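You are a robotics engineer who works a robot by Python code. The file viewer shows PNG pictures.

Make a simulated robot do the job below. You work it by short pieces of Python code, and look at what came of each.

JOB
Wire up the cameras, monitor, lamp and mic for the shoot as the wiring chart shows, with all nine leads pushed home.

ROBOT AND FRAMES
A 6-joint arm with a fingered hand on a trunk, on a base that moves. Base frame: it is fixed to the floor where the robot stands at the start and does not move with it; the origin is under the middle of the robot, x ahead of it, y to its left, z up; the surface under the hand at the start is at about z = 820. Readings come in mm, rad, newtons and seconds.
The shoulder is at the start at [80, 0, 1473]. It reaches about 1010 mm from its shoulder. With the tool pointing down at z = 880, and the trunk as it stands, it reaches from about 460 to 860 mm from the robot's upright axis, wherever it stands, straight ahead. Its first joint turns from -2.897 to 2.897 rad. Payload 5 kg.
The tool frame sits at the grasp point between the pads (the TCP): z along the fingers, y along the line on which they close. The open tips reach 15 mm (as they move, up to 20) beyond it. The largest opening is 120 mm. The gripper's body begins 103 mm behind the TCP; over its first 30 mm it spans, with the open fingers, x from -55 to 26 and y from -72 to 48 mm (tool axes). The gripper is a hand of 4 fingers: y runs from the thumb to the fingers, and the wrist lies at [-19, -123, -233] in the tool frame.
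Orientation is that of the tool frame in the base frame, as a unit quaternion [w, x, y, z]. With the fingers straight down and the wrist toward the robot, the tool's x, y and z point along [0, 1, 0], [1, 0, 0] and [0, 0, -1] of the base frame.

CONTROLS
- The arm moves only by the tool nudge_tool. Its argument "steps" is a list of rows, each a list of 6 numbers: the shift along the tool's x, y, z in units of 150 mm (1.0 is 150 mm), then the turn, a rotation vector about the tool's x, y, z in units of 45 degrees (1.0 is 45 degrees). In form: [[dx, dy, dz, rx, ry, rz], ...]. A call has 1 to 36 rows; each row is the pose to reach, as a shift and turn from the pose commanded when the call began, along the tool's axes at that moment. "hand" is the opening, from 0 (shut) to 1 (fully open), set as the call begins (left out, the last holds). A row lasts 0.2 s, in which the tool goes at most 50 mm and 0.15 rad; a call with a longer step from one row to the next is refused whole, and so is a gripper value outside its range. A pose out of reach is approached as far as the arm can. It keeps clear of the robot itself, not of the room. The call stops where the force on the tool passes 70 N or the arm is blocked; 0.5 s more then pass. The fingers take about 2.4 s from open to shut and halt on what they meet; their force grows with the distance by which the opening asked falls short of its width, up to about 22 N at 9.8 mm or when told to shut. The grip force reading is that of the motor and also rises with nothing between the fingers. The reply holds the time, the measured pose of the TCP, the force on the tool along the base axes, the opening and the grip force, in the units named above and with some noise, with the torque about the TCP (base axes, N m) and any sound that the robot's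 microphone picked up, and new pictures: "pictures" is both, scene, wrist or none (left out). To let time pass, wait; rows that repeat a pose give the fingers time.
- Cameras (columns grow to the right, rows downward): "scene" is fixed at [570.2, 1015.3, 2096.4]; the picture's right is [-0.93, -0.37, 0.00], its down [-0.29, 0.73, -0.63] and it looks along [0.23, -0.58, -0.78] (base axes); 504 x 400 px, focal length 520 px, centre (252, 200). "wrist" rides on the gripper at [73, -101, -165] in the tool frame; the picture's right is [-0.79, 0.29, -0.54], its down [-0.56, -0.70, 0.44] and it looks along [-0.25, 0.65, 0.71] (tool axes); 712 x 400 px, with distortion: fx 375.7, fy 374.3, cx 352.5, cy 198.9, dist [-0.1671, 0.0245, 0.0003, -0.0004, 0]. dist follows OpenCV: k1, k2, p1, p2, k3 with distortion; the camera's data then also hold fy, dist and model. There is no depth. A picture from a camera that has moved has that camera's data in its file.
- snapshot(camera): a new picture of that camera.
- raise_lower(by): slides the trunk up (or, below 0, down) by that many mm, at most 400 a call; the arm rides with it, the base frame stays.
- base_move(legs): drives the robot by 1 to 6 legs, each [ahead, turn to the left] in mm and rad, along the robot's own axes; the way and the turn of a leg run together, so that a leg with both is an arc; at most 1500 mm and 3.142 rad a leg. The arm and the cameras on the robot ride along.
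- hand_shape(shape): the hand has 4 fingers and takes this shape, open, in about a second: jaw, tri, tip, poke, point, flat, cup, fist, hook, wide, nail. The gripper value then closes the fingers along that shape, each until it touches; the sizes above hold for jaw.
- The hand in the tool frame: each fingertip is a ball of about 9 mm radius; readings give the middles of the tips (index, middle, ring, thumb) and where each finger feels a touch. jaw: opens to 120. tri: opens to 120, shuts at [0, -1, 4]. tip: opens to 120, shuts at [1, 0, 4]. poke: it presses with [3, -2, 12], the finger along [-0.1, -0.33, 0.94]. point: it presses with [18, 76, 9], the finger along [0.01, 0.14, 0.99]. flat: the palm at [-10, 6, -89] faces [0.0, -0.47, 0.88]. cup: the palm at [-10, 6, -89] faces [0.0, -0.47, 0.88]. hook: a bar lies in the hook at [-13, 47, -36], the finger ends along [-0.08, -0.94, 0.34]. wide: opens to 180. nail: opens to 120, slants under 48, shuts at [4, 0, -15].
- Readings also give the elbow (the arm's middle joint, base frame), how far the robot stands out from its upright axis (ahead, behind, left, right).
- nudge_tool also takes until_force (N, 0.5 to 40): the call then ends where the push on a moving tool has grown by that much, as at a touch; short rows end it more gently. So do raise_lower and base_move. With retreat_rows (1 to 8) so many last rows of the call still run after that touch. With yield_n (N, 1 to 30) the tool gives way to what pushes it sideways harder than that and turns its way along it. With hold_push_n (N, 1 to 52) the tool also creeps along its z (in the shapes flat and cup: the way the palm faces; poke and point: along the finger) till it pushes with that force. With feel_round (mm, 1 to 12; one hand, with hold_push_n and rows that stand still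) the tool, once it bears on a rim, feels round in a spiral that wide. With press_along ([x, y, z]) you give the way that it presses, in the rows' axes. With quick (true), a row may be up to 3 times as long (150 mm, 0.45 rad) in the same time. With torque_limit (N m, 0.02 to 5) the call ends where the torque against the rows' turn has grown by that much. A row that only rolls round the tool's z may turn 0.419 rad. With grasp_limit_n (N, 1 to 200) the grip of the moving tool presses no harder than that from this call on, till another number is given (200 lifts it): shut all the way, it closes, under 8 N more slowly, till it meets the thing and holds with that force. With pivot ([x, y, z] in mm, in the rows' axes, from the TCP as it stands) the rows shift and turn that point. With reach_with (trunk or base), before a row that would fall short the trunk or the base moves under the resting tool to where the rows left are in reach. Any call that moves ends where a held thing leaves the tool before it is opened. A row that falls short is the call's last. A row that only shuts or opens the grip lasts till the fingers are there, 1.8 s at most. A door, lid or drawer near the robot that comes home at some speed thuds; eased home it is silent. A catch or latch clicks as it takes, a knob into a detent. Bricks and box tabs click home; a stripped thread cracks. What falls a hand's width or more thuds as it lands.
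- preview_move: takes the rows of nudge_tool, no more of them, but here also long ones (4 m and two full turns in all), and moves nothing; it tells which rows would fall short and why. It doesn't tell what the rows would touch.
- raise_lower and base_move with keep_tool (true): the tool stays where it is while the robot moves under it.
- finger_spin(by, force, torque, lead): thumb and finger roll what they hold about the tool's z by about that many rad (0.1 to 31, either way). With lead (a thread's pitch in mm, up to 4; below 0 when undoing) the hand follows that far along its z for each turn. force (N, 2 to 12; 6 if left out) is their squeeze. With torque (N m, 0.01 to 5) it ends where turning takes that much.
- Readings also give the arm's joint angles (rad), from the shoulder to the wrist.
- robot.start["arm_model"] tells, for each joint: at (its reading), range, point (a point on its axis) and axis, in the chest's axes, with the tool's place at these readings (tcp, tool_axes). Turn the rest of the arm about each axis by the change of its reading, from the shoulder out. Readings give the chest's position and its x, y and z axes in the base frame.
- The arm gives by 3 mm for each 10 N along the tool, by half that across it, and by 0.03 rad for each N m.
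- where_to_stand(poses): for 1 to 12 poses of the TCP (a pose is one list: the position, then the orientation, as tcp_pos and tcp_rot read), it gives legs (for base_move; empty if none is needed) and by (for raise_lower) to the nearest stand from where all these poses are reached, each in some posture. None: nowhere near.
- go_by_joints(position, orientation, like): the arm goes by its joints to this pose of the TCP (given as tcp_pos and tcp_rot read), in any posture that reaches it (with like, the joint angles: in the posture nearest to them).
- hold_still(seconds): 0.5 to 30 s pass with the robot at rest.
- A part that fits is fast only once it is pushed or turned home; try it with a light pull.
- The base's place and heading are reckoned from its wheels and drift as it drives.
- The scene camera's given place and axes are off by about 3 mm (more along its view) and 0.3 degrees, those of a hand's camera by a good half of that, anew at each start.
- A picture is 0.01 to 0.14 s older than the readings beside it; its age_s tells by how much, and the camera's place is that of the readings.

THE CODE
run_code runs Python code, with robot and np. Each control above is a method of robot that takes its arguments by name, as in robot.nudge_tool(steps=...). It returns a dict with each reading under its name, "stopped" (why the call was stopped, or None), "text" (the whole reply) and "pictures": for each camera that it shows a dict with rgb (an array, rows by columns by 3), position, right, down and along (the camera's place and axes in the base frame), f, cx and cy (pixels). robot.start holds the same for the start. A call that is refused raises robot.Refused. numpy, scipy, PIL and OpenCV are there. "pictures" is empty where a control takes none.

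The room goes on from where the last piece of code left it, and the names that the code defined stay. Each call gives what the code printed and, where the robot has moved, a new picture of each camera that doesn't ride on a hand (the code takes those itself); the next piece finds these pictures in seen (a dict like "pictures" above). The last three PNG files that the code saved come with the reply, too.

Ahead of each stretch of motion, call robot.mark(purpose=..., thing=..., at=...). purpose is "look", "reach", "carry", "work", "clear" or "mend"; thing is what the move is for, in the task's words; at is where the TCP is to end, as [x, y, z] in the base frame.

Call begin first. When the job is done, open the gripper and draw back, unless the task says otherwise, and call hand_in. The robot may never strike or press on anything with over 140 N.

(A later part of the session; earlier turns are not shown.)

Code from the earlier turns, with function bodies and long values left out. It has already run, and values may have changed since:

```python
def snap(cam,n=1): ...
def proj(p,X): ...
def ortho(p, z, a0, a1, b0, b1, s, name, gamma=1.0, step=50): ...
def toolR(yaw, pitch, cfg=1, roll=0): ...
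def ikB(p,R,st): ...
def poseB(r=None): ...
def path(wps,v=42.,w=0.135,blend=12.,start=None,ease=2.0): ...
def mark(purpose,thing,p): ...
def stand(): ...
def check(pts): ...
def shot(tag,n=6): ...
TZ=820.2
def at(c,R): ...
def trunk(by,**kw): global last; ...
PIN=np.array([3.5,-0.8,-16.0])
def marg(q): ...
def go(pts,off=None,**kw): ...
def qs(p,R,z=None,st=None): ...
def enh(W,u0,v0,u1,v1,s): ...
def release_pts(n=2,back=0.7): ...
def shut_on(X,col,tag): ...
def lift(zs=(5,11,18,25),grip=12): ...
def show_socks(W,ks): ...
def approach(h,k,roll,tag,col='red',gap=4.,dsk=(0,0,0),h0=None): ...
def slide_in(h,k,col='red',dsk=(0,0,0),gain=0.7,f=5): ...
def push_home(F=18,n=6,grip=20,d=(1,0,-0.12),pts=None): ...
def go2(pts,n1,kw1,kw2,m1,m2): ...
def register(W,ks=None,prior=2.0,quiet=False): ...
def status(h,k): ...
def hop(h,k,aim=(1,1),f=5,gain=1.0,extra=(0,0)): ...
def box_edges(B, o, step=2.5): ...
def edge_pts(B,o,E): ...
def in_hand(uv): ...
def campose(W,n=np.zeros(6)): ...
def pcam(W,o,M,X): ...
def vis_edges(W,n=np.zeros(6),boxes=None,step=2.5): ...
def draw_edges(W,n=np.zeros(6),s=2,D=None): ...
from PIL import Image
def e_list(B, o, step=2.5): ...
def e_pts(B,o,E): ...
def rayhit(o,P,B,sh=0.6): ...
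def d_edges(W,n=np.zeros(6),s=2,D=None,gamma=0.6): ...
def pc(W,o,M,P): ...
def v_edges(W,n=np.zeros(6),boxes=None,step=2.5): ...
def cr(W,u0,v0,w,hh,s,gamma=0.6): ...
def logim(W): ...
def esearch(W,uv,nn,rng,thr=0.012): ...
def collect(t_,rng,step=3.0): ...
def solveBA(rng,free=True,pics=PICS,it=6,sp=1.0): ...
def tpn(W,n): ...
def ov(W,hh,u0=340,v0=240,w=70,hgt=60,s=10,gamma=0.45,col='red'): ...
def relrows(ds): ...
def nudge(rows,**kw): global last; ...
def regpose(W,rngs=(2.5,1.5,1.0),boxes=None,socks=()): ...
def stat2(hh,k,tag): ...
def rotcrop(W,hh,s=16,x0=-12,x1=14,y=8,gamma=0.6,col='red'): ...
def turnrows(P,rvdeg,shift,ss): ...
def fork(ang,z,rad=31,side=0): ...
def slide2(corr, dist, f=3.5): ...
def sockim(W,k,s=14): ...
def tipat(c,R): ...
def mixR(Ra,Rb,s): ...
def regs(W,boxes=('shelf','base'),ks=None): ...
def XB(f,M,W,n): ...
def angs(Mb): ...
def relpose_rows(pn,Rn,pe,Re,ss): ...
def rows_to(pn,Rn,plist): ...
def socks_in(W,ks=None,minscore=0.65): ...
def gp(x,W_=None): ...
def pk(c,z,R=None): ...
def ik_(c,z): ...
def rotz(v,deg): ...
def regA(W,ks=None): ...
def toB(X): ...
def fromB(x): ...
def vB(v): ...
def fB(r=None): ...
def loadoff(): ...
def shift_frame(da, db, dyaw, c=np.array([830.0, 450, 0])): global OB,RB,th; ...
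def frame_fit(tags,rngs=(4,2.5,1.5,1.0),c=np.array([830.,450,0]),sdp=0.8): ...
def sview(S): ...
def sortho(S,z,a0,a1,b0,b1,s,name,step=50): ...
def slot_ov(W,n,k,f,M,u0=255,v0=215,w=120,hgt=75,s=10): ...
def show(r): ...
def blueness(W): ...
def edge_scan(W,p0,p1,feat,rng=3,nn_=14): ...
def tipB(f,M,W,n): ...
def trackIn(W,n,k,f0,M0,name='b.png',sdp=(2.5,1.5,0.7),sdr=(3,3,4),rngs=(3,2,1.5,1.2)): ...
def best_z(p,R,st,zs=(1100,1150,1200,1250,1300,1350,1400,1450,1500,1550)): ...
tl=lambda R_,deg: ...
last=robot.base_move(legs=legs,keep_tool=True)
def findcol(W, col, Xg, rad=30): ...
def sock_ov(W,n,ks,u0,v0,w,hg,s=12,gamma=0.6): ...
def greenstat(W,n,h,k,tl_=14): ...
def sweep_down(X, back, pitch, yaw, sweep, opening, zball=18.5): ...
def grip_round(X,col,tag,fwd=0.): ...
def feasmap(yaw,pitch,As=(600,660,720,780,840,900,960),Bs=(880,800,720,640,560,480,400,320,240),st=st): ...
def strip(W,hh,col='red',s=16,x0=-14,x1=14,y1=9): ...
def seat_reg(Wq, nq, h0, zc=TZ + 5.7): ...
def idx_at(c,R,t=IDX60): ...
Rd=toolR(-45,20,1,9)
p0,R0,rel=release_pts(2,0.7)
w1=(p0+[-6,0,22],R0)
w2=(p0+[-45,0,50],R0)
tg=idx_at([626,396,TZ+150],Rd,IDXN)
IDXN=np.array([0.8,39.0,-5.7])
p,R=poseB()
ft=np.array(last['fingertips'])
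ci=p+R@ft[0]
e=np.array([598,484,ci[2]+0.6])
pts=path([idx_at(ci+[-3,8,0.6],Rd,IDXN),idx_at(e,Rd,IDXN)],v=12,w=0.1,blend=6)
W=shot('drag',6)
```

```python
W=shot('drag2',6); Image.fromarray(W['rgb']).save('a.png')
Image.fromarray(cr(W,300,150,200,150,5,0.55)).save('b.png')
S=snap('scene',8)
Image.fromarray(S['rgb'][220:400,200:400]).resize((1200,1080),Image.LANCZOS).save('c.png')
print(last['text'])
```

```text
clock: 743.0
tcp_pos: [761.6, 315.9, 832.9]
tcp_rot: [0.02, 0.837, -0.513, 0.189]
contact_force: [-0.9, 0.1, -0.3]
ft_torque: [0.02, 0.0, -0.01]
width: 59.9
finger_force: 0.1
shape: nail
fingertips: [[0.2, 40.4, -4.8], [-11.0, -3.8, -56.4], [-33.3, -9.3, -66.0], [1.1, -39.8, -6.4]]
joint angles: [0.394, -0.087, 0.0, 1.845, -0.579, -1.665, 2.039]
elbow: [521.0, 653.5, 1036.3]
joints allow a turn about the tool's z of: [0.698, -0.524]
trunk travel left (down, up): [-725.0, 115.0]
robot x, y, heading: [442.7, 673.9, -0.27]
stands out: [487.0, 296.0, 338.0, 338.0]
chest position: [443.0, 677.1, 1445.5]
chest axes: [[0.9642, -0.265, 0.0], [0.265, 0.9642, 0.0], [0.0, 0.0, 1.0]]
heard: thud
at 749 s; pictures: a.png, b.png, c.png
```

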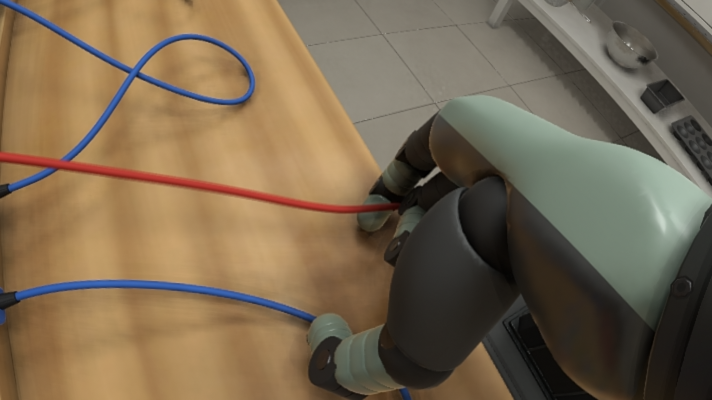

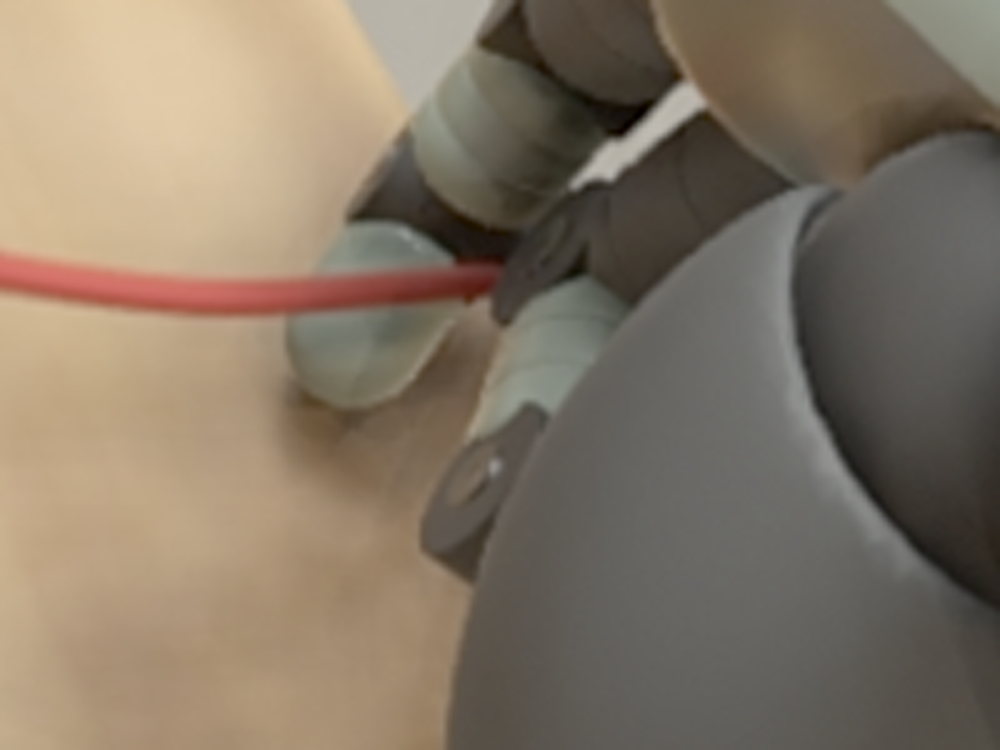

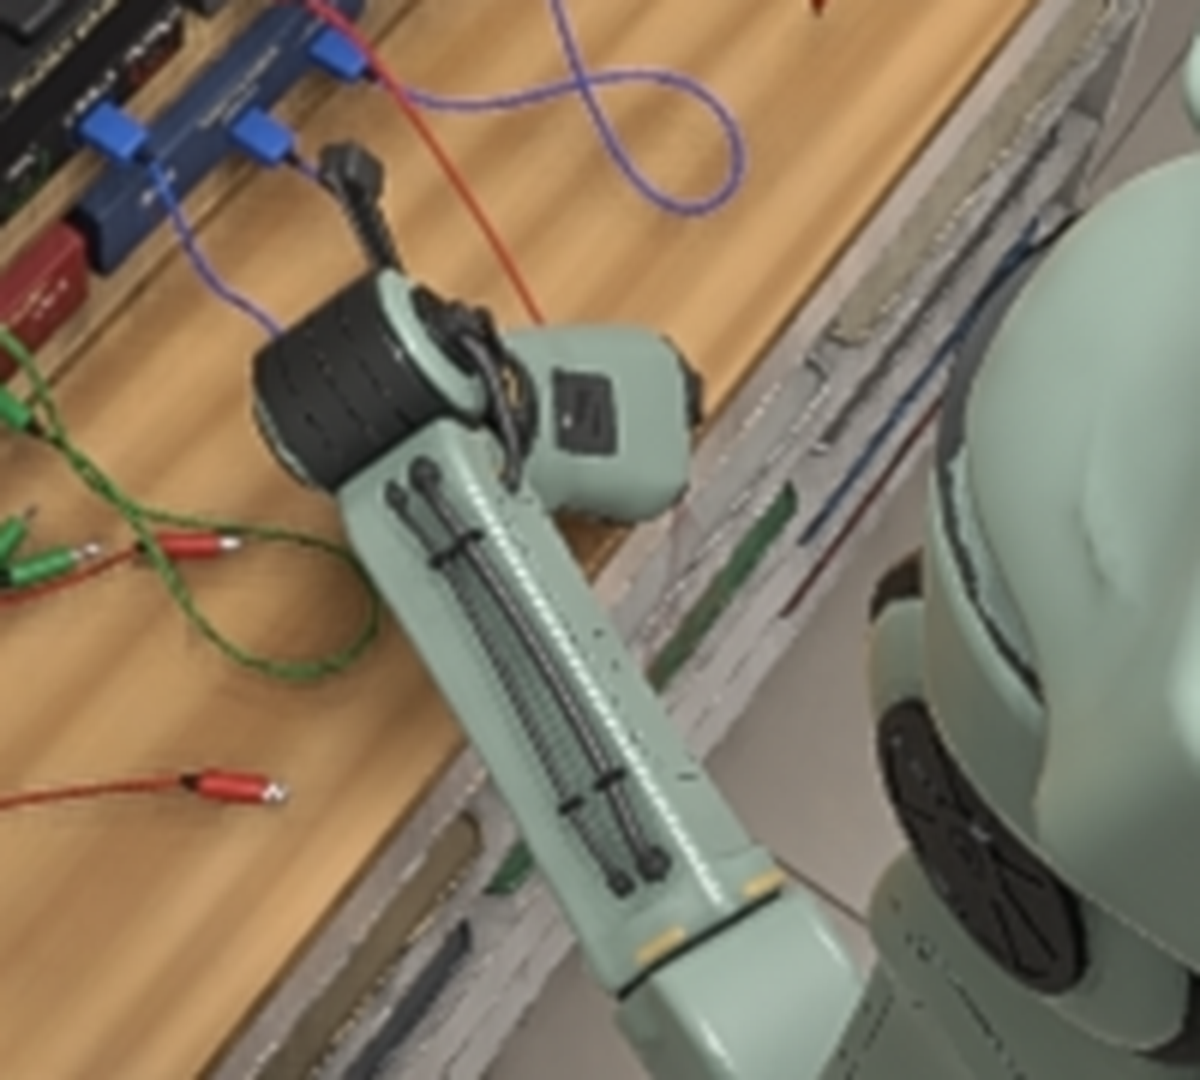

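```python
p,R=poseB(); c0=p+R@PIN; print(c0)
R1=toolR(-25,20)
mark('mend','red lead (free plug hanging over the edge)',at([605,470,1100],R1)[0])
pts=[(p+[-2,-3,0.5],R),(p+[-6,-8,1],R),(p+[-10,-13,1.5],R),(p+[-13,-17,2],R),(p+[-15,-19,2],R),(p+[-15,-19,2],R),(p+[-15,-19,2],R)]
go(pts,hand=0,grasp_limit_n=10)
W=shot('ring',4); Image.fromarray(W['rgb']).save('a.png')
Image.fromarray(cr(W,280,170,200,150,5,0.55)).save('b.png')
```

```text
[626.642 510.851 849.052]
t 750.7 p [611.5 492.5 834.5] F [0.3 0.6 1.1] w 15.4 gf 0.1 stop 
   | mean F [ 0.2 -0.2  0. ]
at 751 s; pictures: scene, a.png, b.png
```

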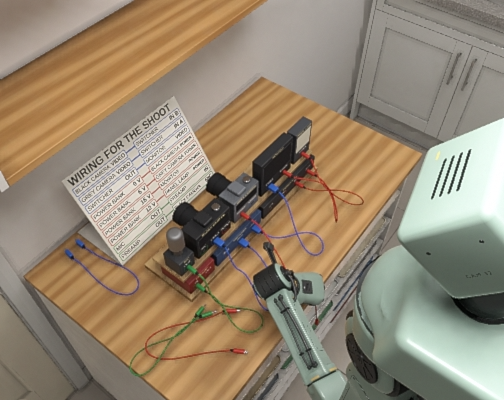

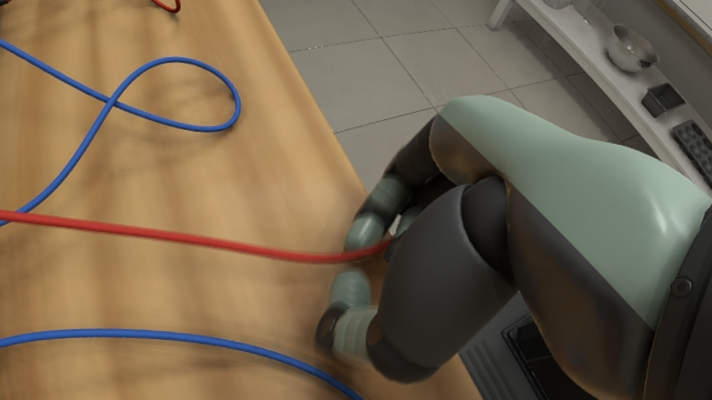

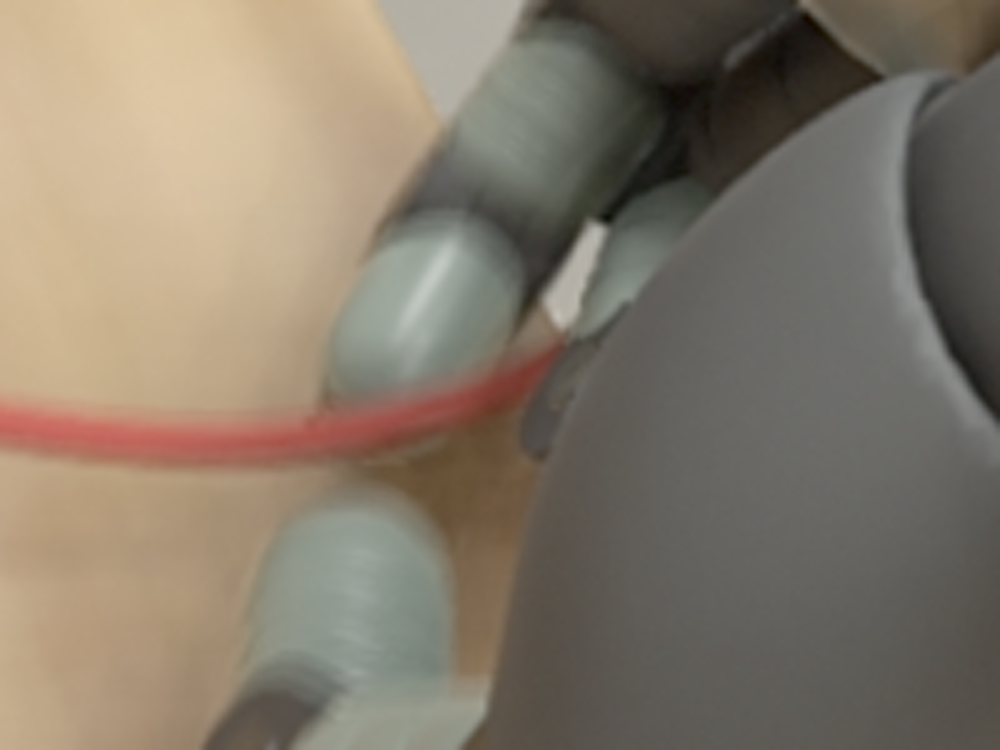

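```python
last=robot.hold_still(seconds=0.5); show(last); print(last['fingertips'])
W=shot('ring2',6); Image.fromarray(W['rgb']).save('a.png')
Image.fromarray(cr(W,280,170,200,150,5,0.55)).save('b.png')
```

```text
t 754.4 p [611.6 492.6 834.6] F [ 0.  -0.7 -0.6] w 0.0 gf 10.1 stop 
   | mean F [-0.2 -0.3  0.2]
[[5.9, 3.9, -14.2], [-10.5, -3.3, -69.8], [-32.3, -5.1, -77.9], [2.1, -7.9, -16.3]]
at 755 s; pictures: scene, a.png, b.png
```

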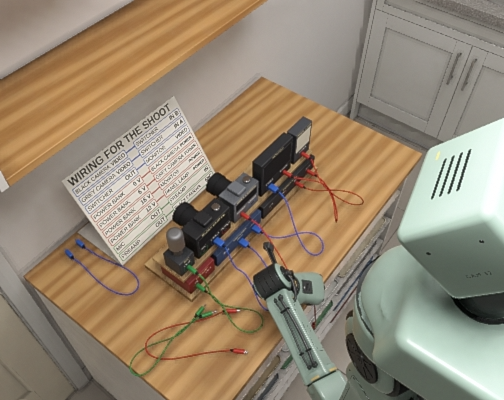

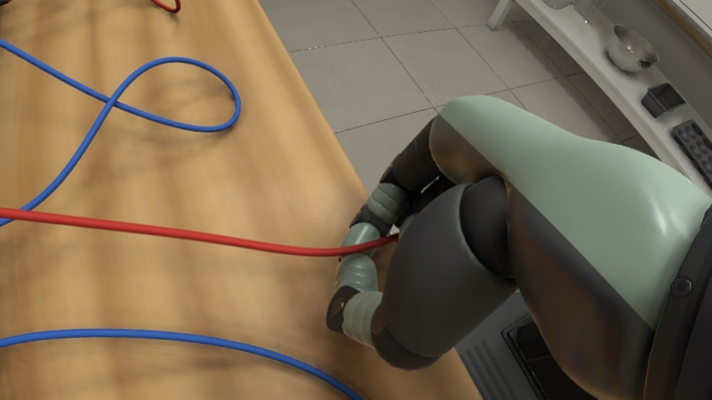

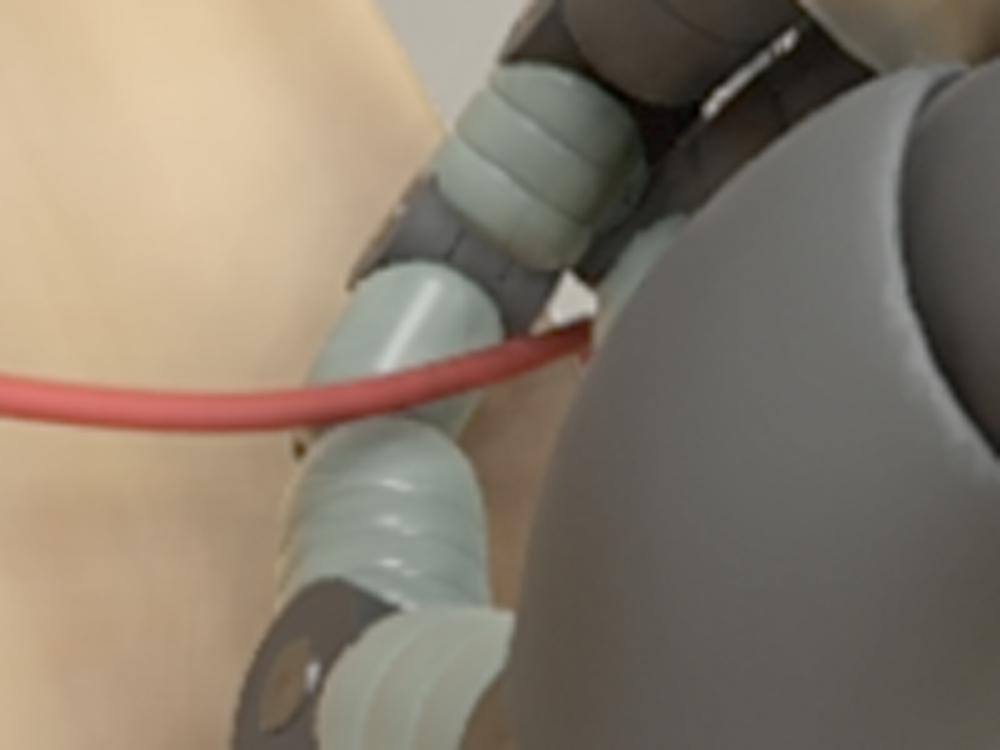

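```python
R1=toolR(-35,24)
wps=[at([598,484,900],toolR(-42,21,1,5)),at([594,460,1010],toolR(-38,23)),at([615,420,1120],R1)]
pts=path(wps,v=20,w=0.08,blend=10)
check(pts)
mark('mend','red lead (free plug hanging over the edge)',pts[-1][0])
go(pts,until_force=3)
W=shot('ring3',4); Image.fromarray(W['rgb']).save('a.png')
S=snap('scene',4)
Image.fromarray(S['rgb'][170:370,200:400]).resize((1000,1000),Image.LANCZOS).save('b.png')
```

```text
n 16 qmin [ 0.46 -0.12  1.9  -0.75 -2.01  1.25] qmax [ 0.58  0.2   2.32 -0.58 -1.65  1.95] nan 0 maxstep 0.05
t 764.5 p [ 602.7  443.4 1033.4] F [ 1.6 -0.2 -1. ] w 0.0 gf 9.9 stop stopped in row 12: the force on th
at 765 s; pictures: scene, a.png, b.png
```

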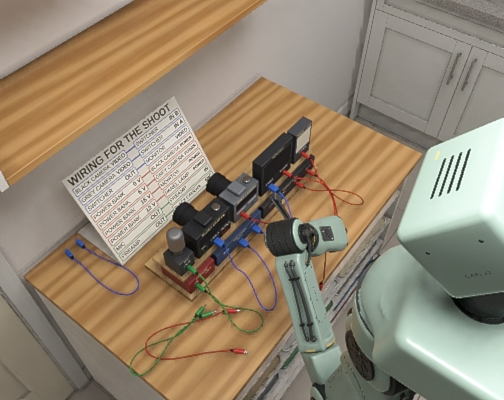

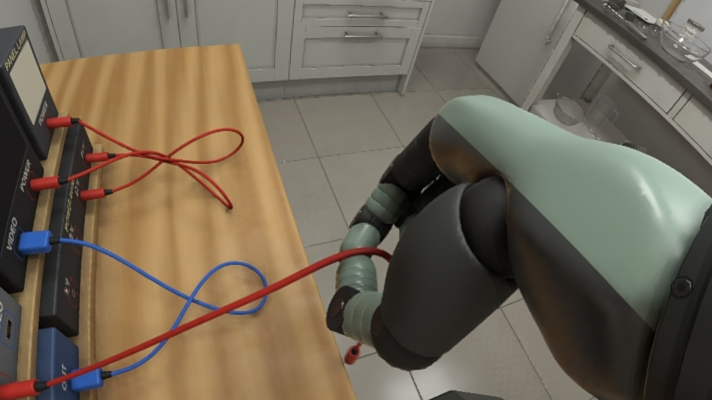

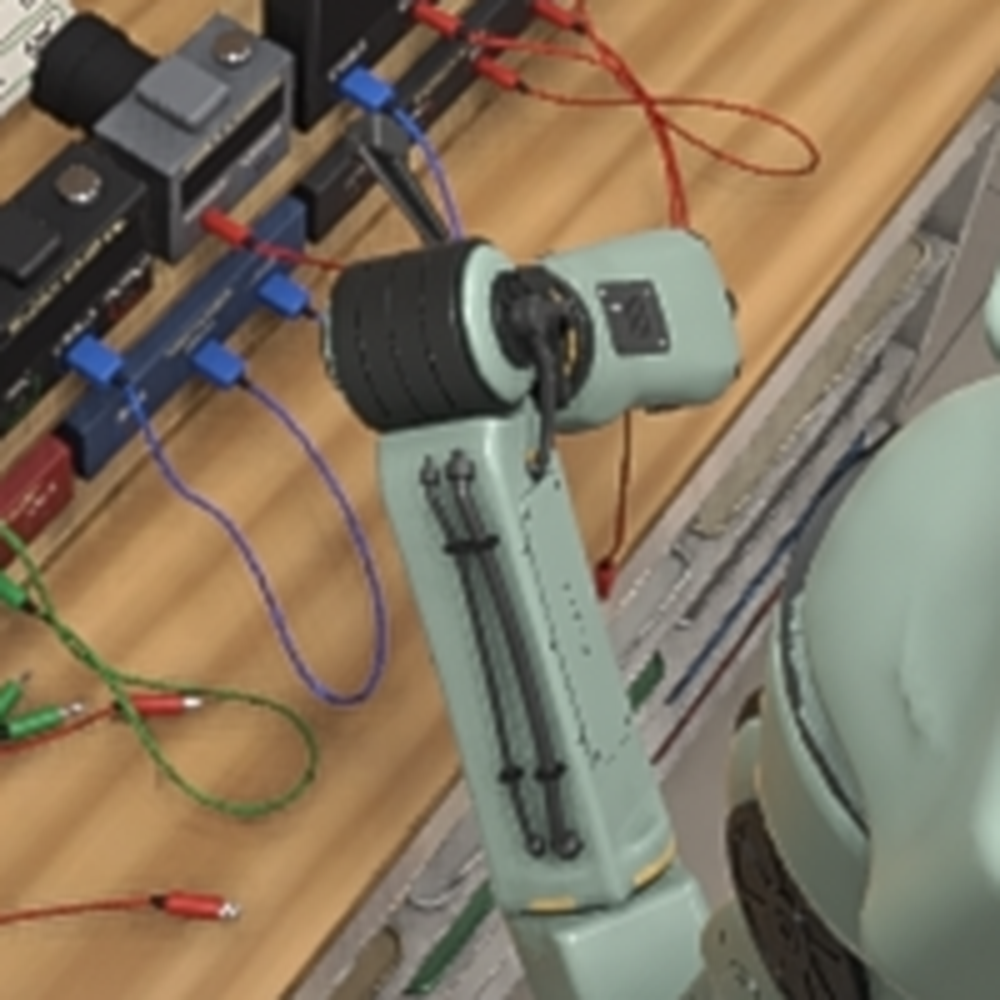

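```python
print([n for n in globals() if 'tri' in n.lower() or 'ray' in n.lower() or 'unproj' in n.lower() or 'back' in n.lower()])
from scipy.optimize import least_squares
def tri2(W,uvw,S,uvs,x0):
    Sv=sview(S)
    f=lambda x:np.r_[proj(W,fromB(x[None]))[0]-uvw,proj(Sv,fromB(x[None]))[0]-uvs]
    r=least_squares(f,np.array(x0,float)); return r.x.round(1),np.round(r.fun,1)
print(tri2(W,[352,354],S,[320.6,285.6],[570,440,840]))
p,R=poseB(); c=p+R@PIN; ANC=np.array([812,435,924.]); print(c,np.linalg.norm(c-ANC))
for c_,y_ in (([680,400,1122],-5),([740,320,1122],20),([772,255,1085],30),([700,330,900],30),([650,400,850],20),([620,430,850],10)):
    print(c_,np.linalg.norm(np.array(c_)-ANC).round(),[qs(*at(c_,toolR(y_,24)),z=z) for z in (1445,1500)])
```

```text
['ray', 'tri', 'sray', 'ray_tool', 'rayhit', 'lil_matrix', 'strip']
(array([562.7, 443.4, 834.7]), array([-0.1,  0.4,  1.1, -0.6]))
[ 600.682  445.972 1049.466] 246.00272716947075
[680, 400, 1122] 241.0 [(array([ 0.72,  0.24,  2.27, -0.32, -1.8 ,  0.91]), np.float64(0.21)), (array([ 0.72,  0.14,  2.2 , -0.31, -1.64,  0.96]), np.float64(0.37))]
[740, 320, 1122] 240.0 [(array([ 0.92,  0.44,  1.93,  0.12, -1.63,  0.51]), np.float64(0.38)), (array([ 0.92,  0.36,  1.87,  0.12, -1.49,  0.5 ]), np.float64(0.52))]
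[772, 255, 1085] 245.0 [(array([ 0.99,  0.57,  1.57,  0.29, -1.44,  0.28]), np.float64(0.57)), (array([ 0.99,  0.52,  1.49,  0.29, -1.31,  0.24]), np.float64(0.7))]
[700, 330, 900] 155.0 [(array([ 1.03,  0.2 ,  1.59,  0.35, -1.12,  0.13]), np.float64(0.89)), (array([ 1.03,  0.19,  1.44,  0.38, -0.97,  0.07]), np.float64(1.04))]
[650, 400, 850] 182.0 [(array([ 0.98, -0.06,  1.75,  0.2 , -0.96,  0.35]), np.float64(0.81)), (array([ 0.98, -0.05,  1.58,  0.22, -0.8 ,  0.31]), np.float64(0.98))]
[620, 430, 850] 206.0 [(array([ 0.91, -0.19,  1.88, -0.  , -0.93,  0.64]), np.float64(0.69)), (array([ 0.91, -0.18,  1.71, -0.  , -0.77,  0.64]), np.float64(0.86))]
at 765 s; pictures: none, as the robot has not moved
```

```python
wps=[at([617,444,1072],toolR(-35,24)),at([672,410,1116],toolR(-12,24)),at([735,330,1122],toolR(15,24)),at([768,262,1087],toolR(30,24))]
pts=path(wps,v=18,w=0.08,blend=16)
check(pts); print(max(np.linalg.norm(p+R@PIN-ANC) for p,R in pts))
mark('mend','red lead (lay the free plug on the bench)',pts[-1][0])
go(pts)
W=shot('ring4',4); Image.fromarray(W['rgb']).save('a.png')
S=snap('scene',4)
Image.fromarray(S['rgb'][150:350,200:400]).resize((1000,1000),Image.LANCZOS).save('b.png')
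```

```text
n 19 qmin [ 0.52  0.04  1.6  -0.74 -1.91  0.29] qmax [ 0.99  0.55  2.3   0.29 -1.46  1.44] nan 0 maxstep 0.08
245.61163538713913
t 769.7 p [ 771.9  264.3 1071.9] F [ 1.1  0.6 -1.6] w 0.0 gf 10.2 stop
at 771 s; pictures: scene, a.png, b.png
```

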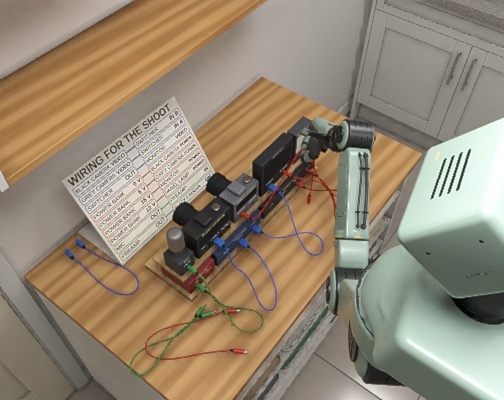

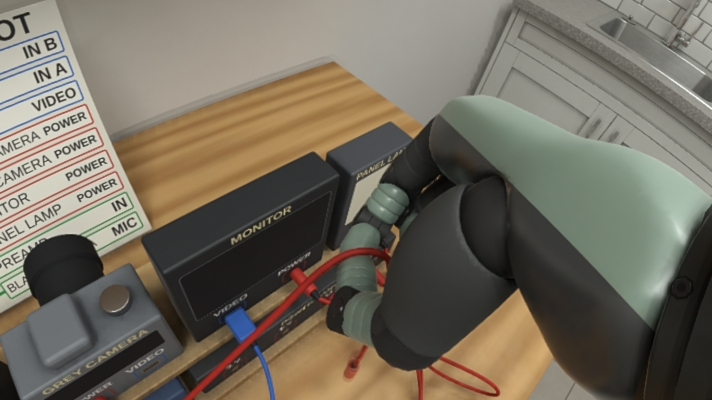

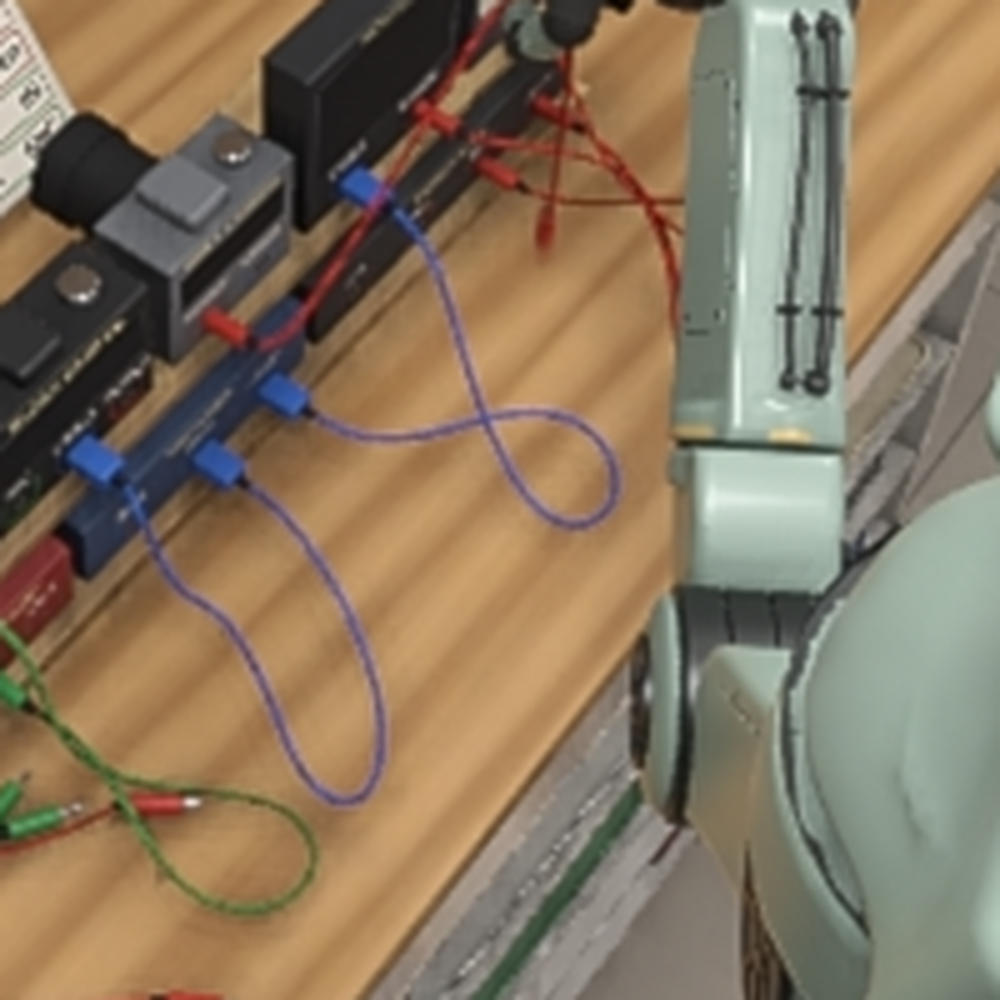

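```python
W=shot('ring5',6); S=snap('scene',6)
Image.fromarray(cr(W,300,320,100,80,8,0.6)).save('a.png')
Image.fromarray(S['rgb'][170:220,285:335]).resize((800,800),Image.LANCZOS).save('b.png')
print(tri2(W,[352,368],S,[308.6,195.6],[740,240,870]))
```

```text
(array([745.4, 244.4, 893.5]), array([-0.2, -0. ,  0.5, -0. ]))
at 775 s; pictures: a.png, b.png
```

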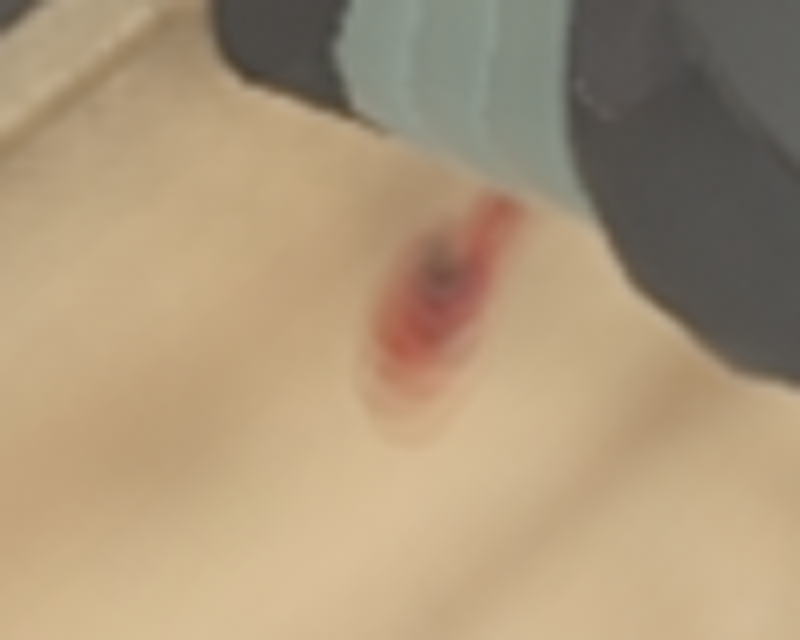

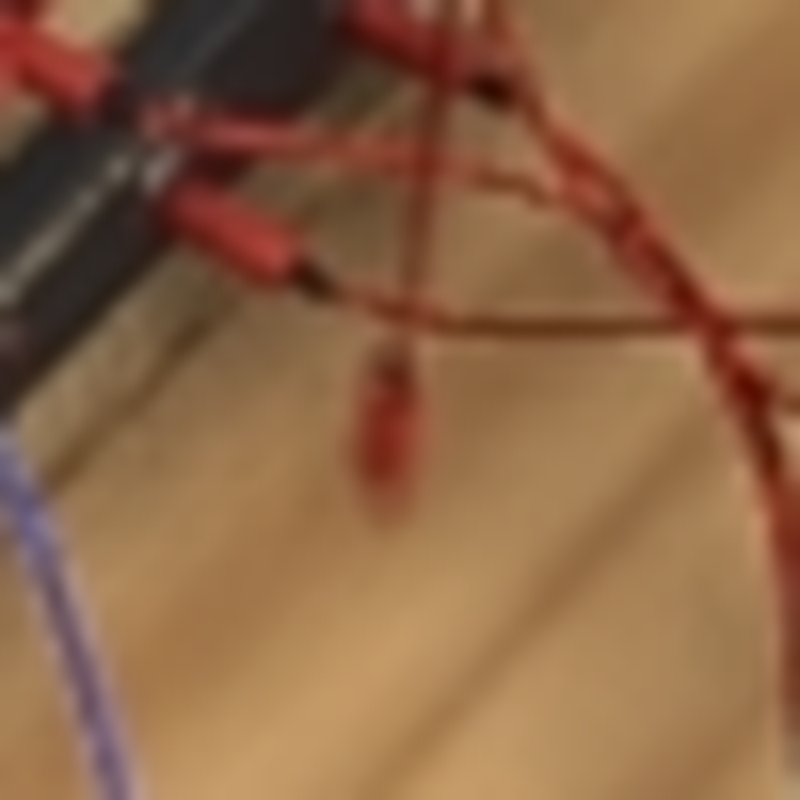

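```python
R3=toolR(30,24)
wps=[at([771,257,1042],R3),at([755,274,1022],R3),at([733,299,999],R3),at([712,324,972],R3)]
pts=path(wps,v=10,w=0.08,blend=10)
go(pts)
W=shot('lay1',4); S=snap('scene',6)
Image.fromarray(W['rgb']).save('a.png')
sortho(S,TZ+5,600,850,150,450,3,'b.png')
```

```text
t 781.6 p [715.4 323.4 953.1] F [-1.4  0.   0.4] w 0.0 gf 10.2 stop
at 782 s; pictures: scene, a.png, b.png
```

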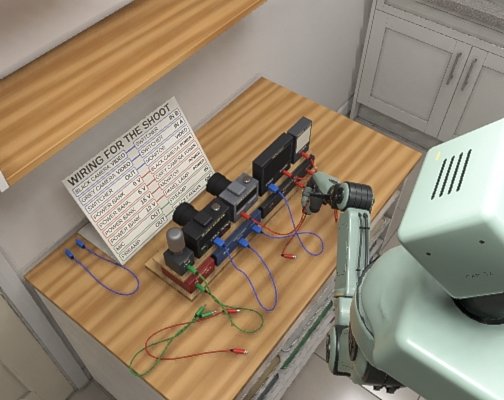

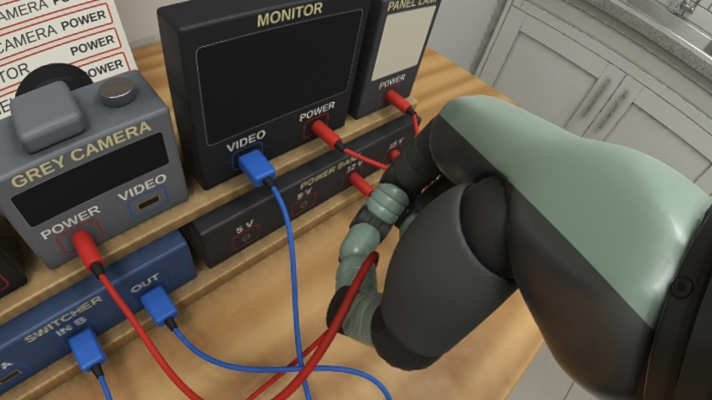

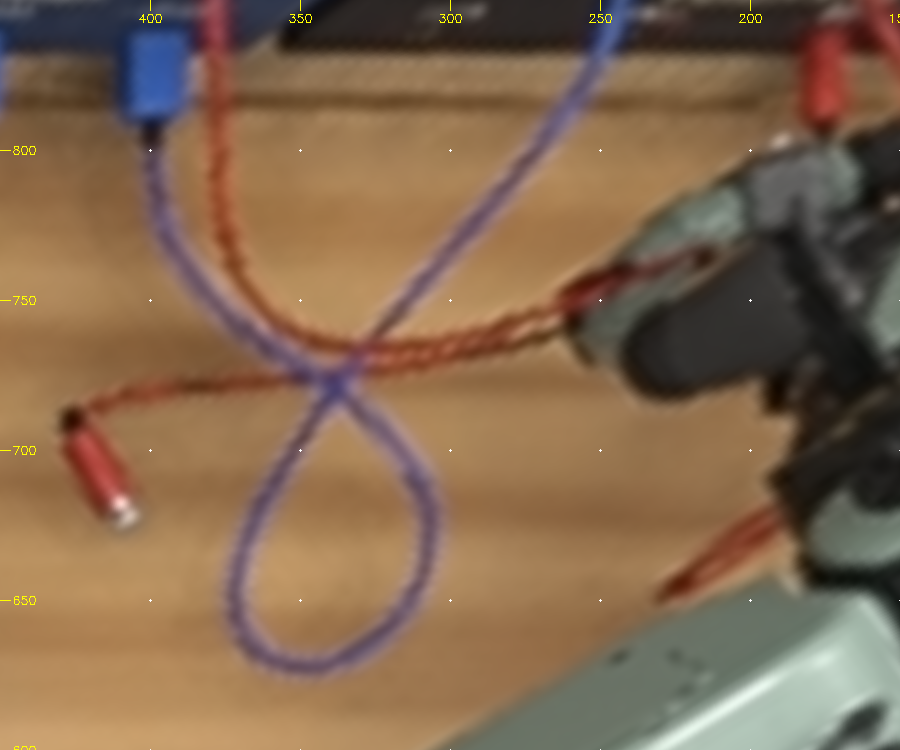

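```python
W=shot('lay2',8)
Image.fromarray(cr(W,220,300,150,100,8,0.6)).save('a.png')
S=snap('scene',10)
Image.fromarray(S['rgb'][205:270,270:335]).resize((1040,1040),Image.LANCZOS).save('b.png')
st_=stand()
for pitch in (0,10,24,35):
    for z in (1350,1445,1555):
        row=''
        for y in range(-180,181,10):
            s=[q for q in ikB(*at([695,419,TZ+10],toolR(y,pitch)),tuple(st_[:3])+(z,)) if q[4]<0 and q[1]>-0.27 and marg(q)>0.05]
            row+='#' if s else '.'
            if y in(-90,0,90): row+='|'
        print(pitch,z,row)
```

```text
0 1350 ..........|....#####|#########|#####....
0 1445 #.......##|#########|#########|#########
0 1555 ..........|...######|#########|####.....
10 1350 ..........|...######|#########|#####....
10 1445 ........##|#########|#########|######...
10 1555 ..........|..#######|#########|##.......
24 1350 ..........|.########|#########|######...
24 1445 .........#|#########|#########|###......
24 1555 ..........|.########|########.|.........
35 1350 ..........|#########|#########|###......
35 1445 ..........|#########|#########|#........
35 1555 ..........|..#######|######...|.........
at 782 s; pictures: a.png, b.png
```

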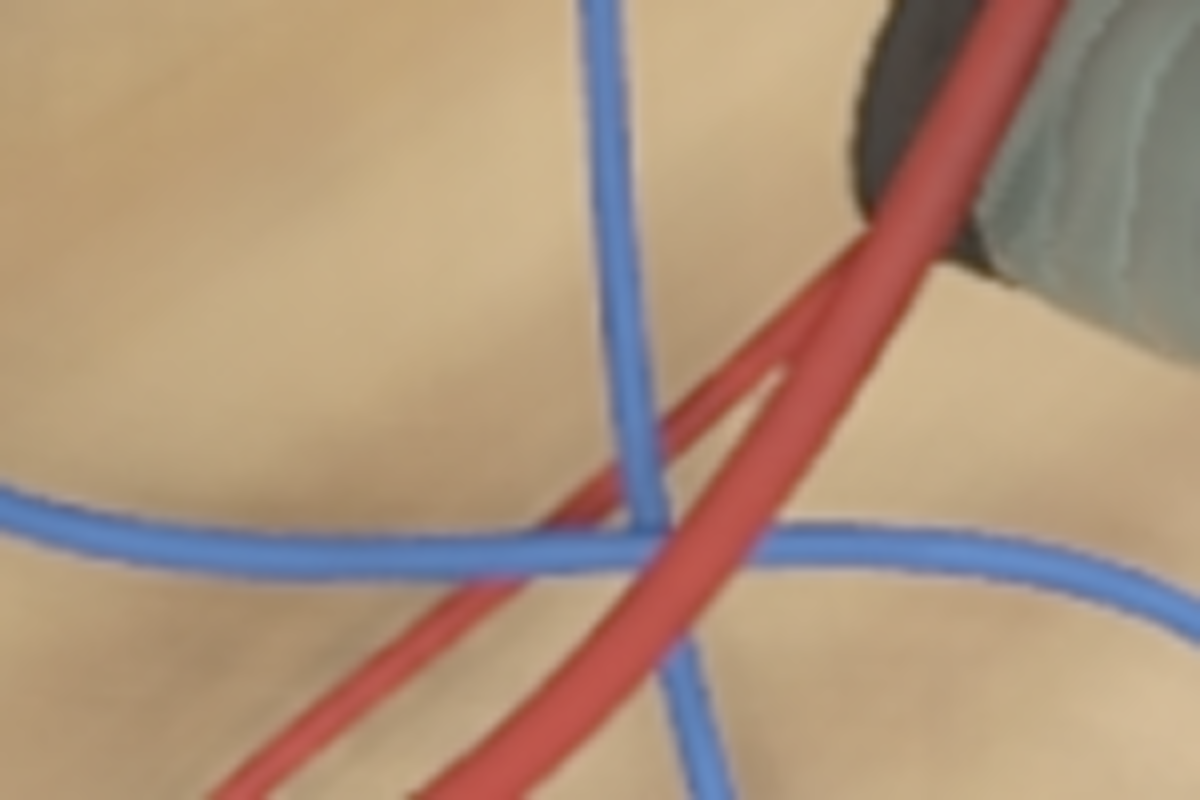

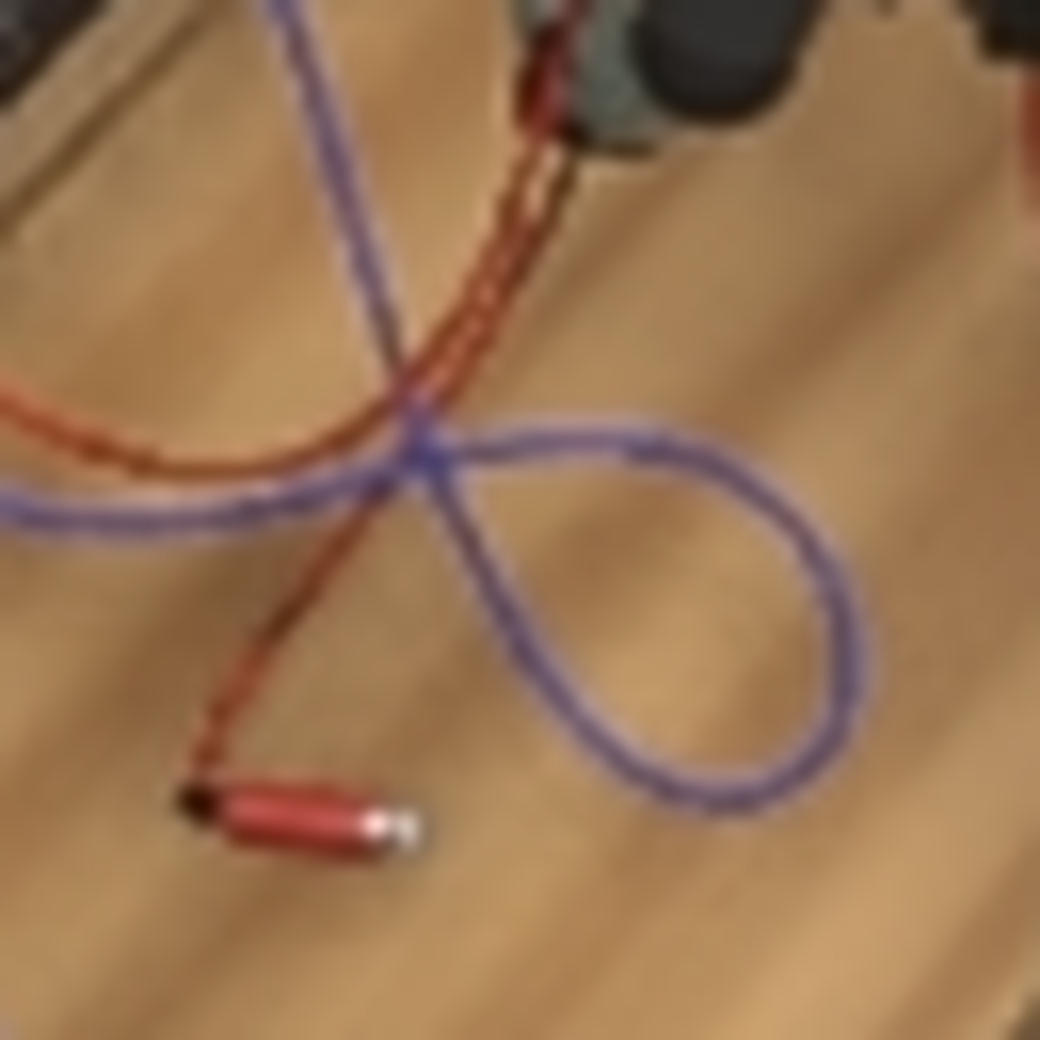

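```python
wps=[at([722,270,968],R3),at([730,228,982],R3),at([742,232,1045],R3),at([738,250,1072],R3)]
pts=path(wps,v=9,w=0.08,blend=12)
check(pts); print(max(np.linalg.norm(p+R@PIN-ANC) for p,R in pts))
go(pts,until_force=4)
W=shot('lay3',4); S=snap('scene',6)
Image.fromarray(W['rgb']).save('a.png')
Image.fromarray(S['rgb'][170:290,250:370]).resize((960,960),Image.LANCZOS).save('b.png')
```

```text
n 23 qmin [ 1.01  0.27  1.4   0.31 -1.45  0.12] qmax [ 1.08  0.54  1.7   0.36 -1.22  0.23] nan 0 maxstep 0.03
248.20354550247666
t 789.9 p [ 740.8  250.2 1054.7] F [-0.2  1.4 -1.3] w 0.0 gf 10.0 stop
at 791 s; pictures: scene, a.png, b.png
```

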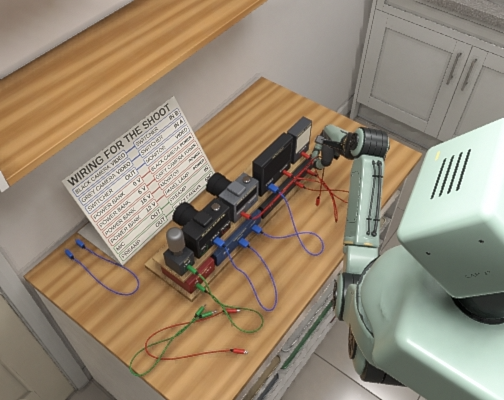

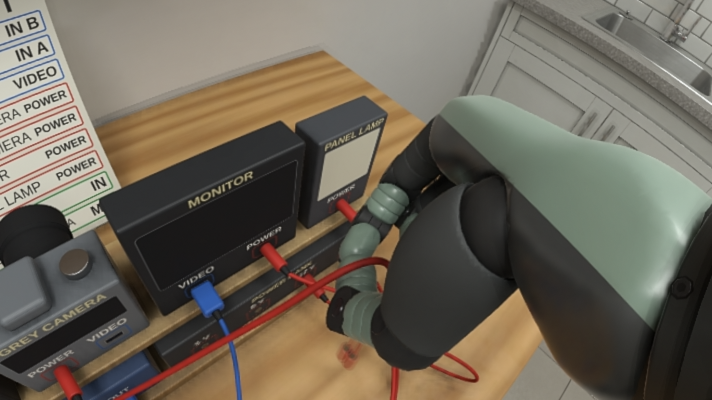

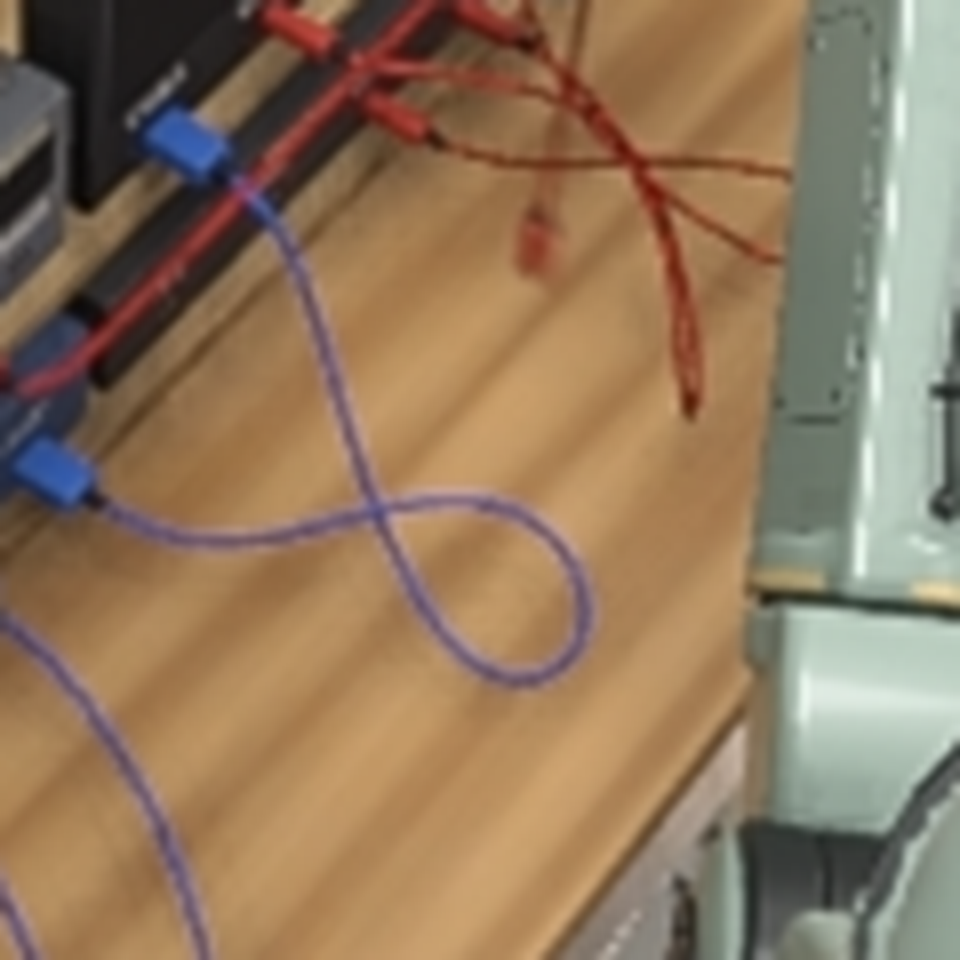

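```python
wps=[at([730,285,1108],R3),at([720,350,1135],R3),at([718,405,1110],R3),at([718,410,1052],R3)]
pts=path(wps,v=15,w=0.08,blend=22)
check(pts); print(max(np.linalg.norm(p+R@PIN-ANC) for p,R in pts))
mark('mend','red lead (lay the free plug on the bench)',at([665,605,862],R3)[0])
go(pts)
import time
time.sleep(1.5)
W=shot('lay4',8); S=snap('scene',8)
Image.fromarray(W['rgb']).save('a.png')
Image.fromarray(S['rgb'][190:310,240:360]).resize((960,960),Image.LANCZOS).save('b.png')
```

```text
n 19 qmin [ 0.88  0.19  1.61  0.22 -1.72  0.23] qmax [ 1.05  0.52  2.13  0.33 -1.45  0.42] nan 0 maxstep 0.05
249.68631626053724
t 795.3 p [ 723.2  410.9 1040.1] F [ 0.1 -0.5  0.6] w 0.0 gf 9.8 stop
at 799 s; pictures: scene, a.png, b.png
```

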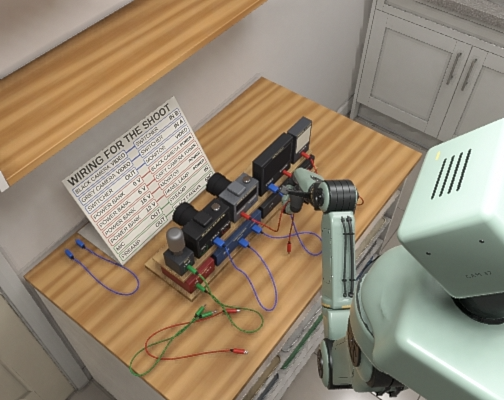

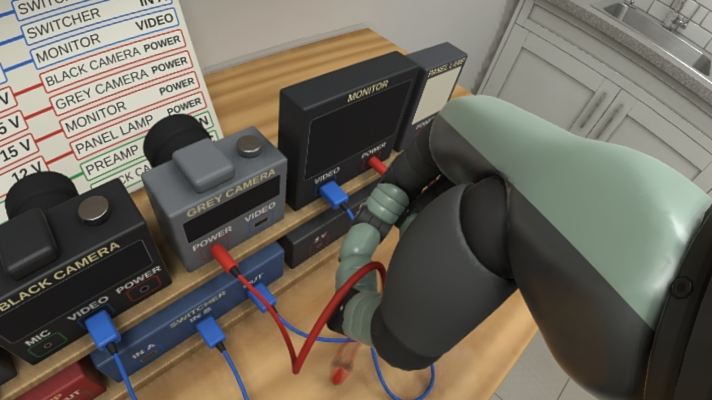

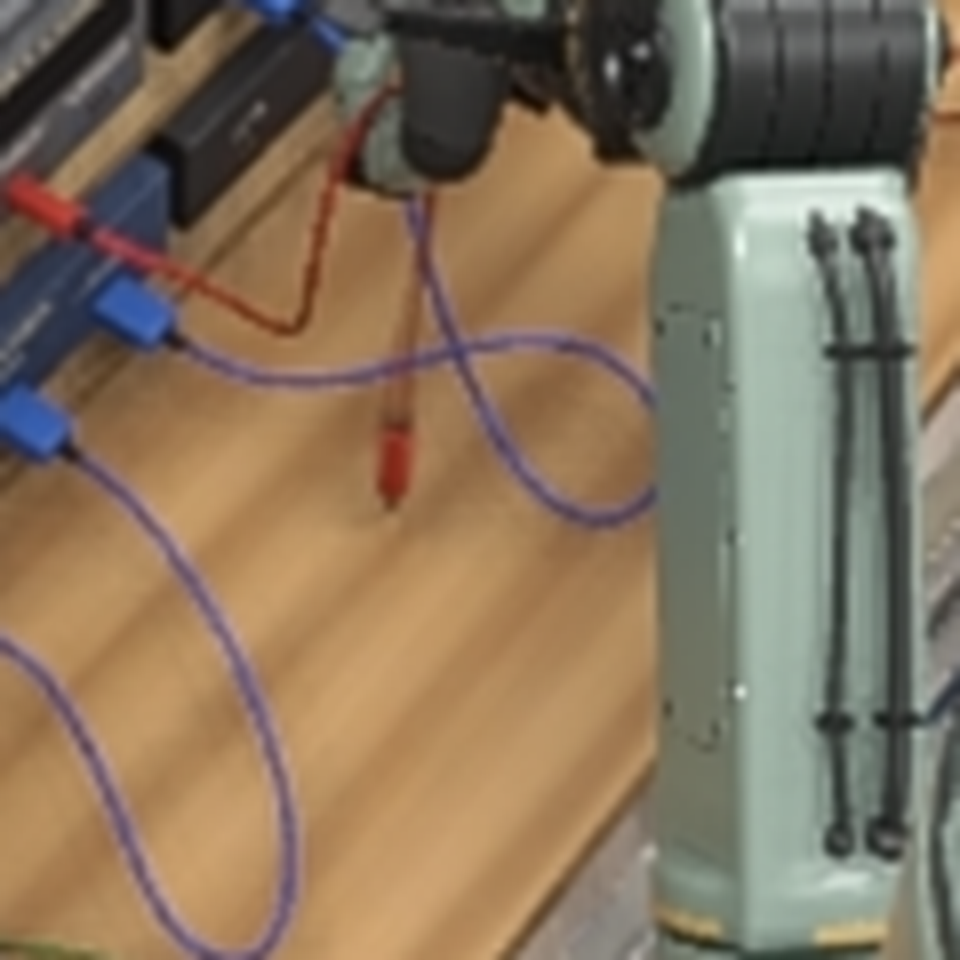

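```python
W=shot('lay5',6); S=snap('scene',6)
Image.fromarray(cr(W,300,320,100,80,8,0.6)).save('a.png')
Image.fromarray(S['rgb'][225:275,265:315]).resize((800,800),Image.LANCZOS).save('b.png')
print(tri2(W,[335,382],S,[288.2,252.8],[700,400,830])); p,R=poseB(); print(p+R@PIN)
```

```text
(array([702.3, 400. , 811.4]), array([-0.3, -0.1,  0.8, -0.1]))
[ 719.869  409.883 1056.13 ]
at 802 s; pictures: a.png, b.png
```

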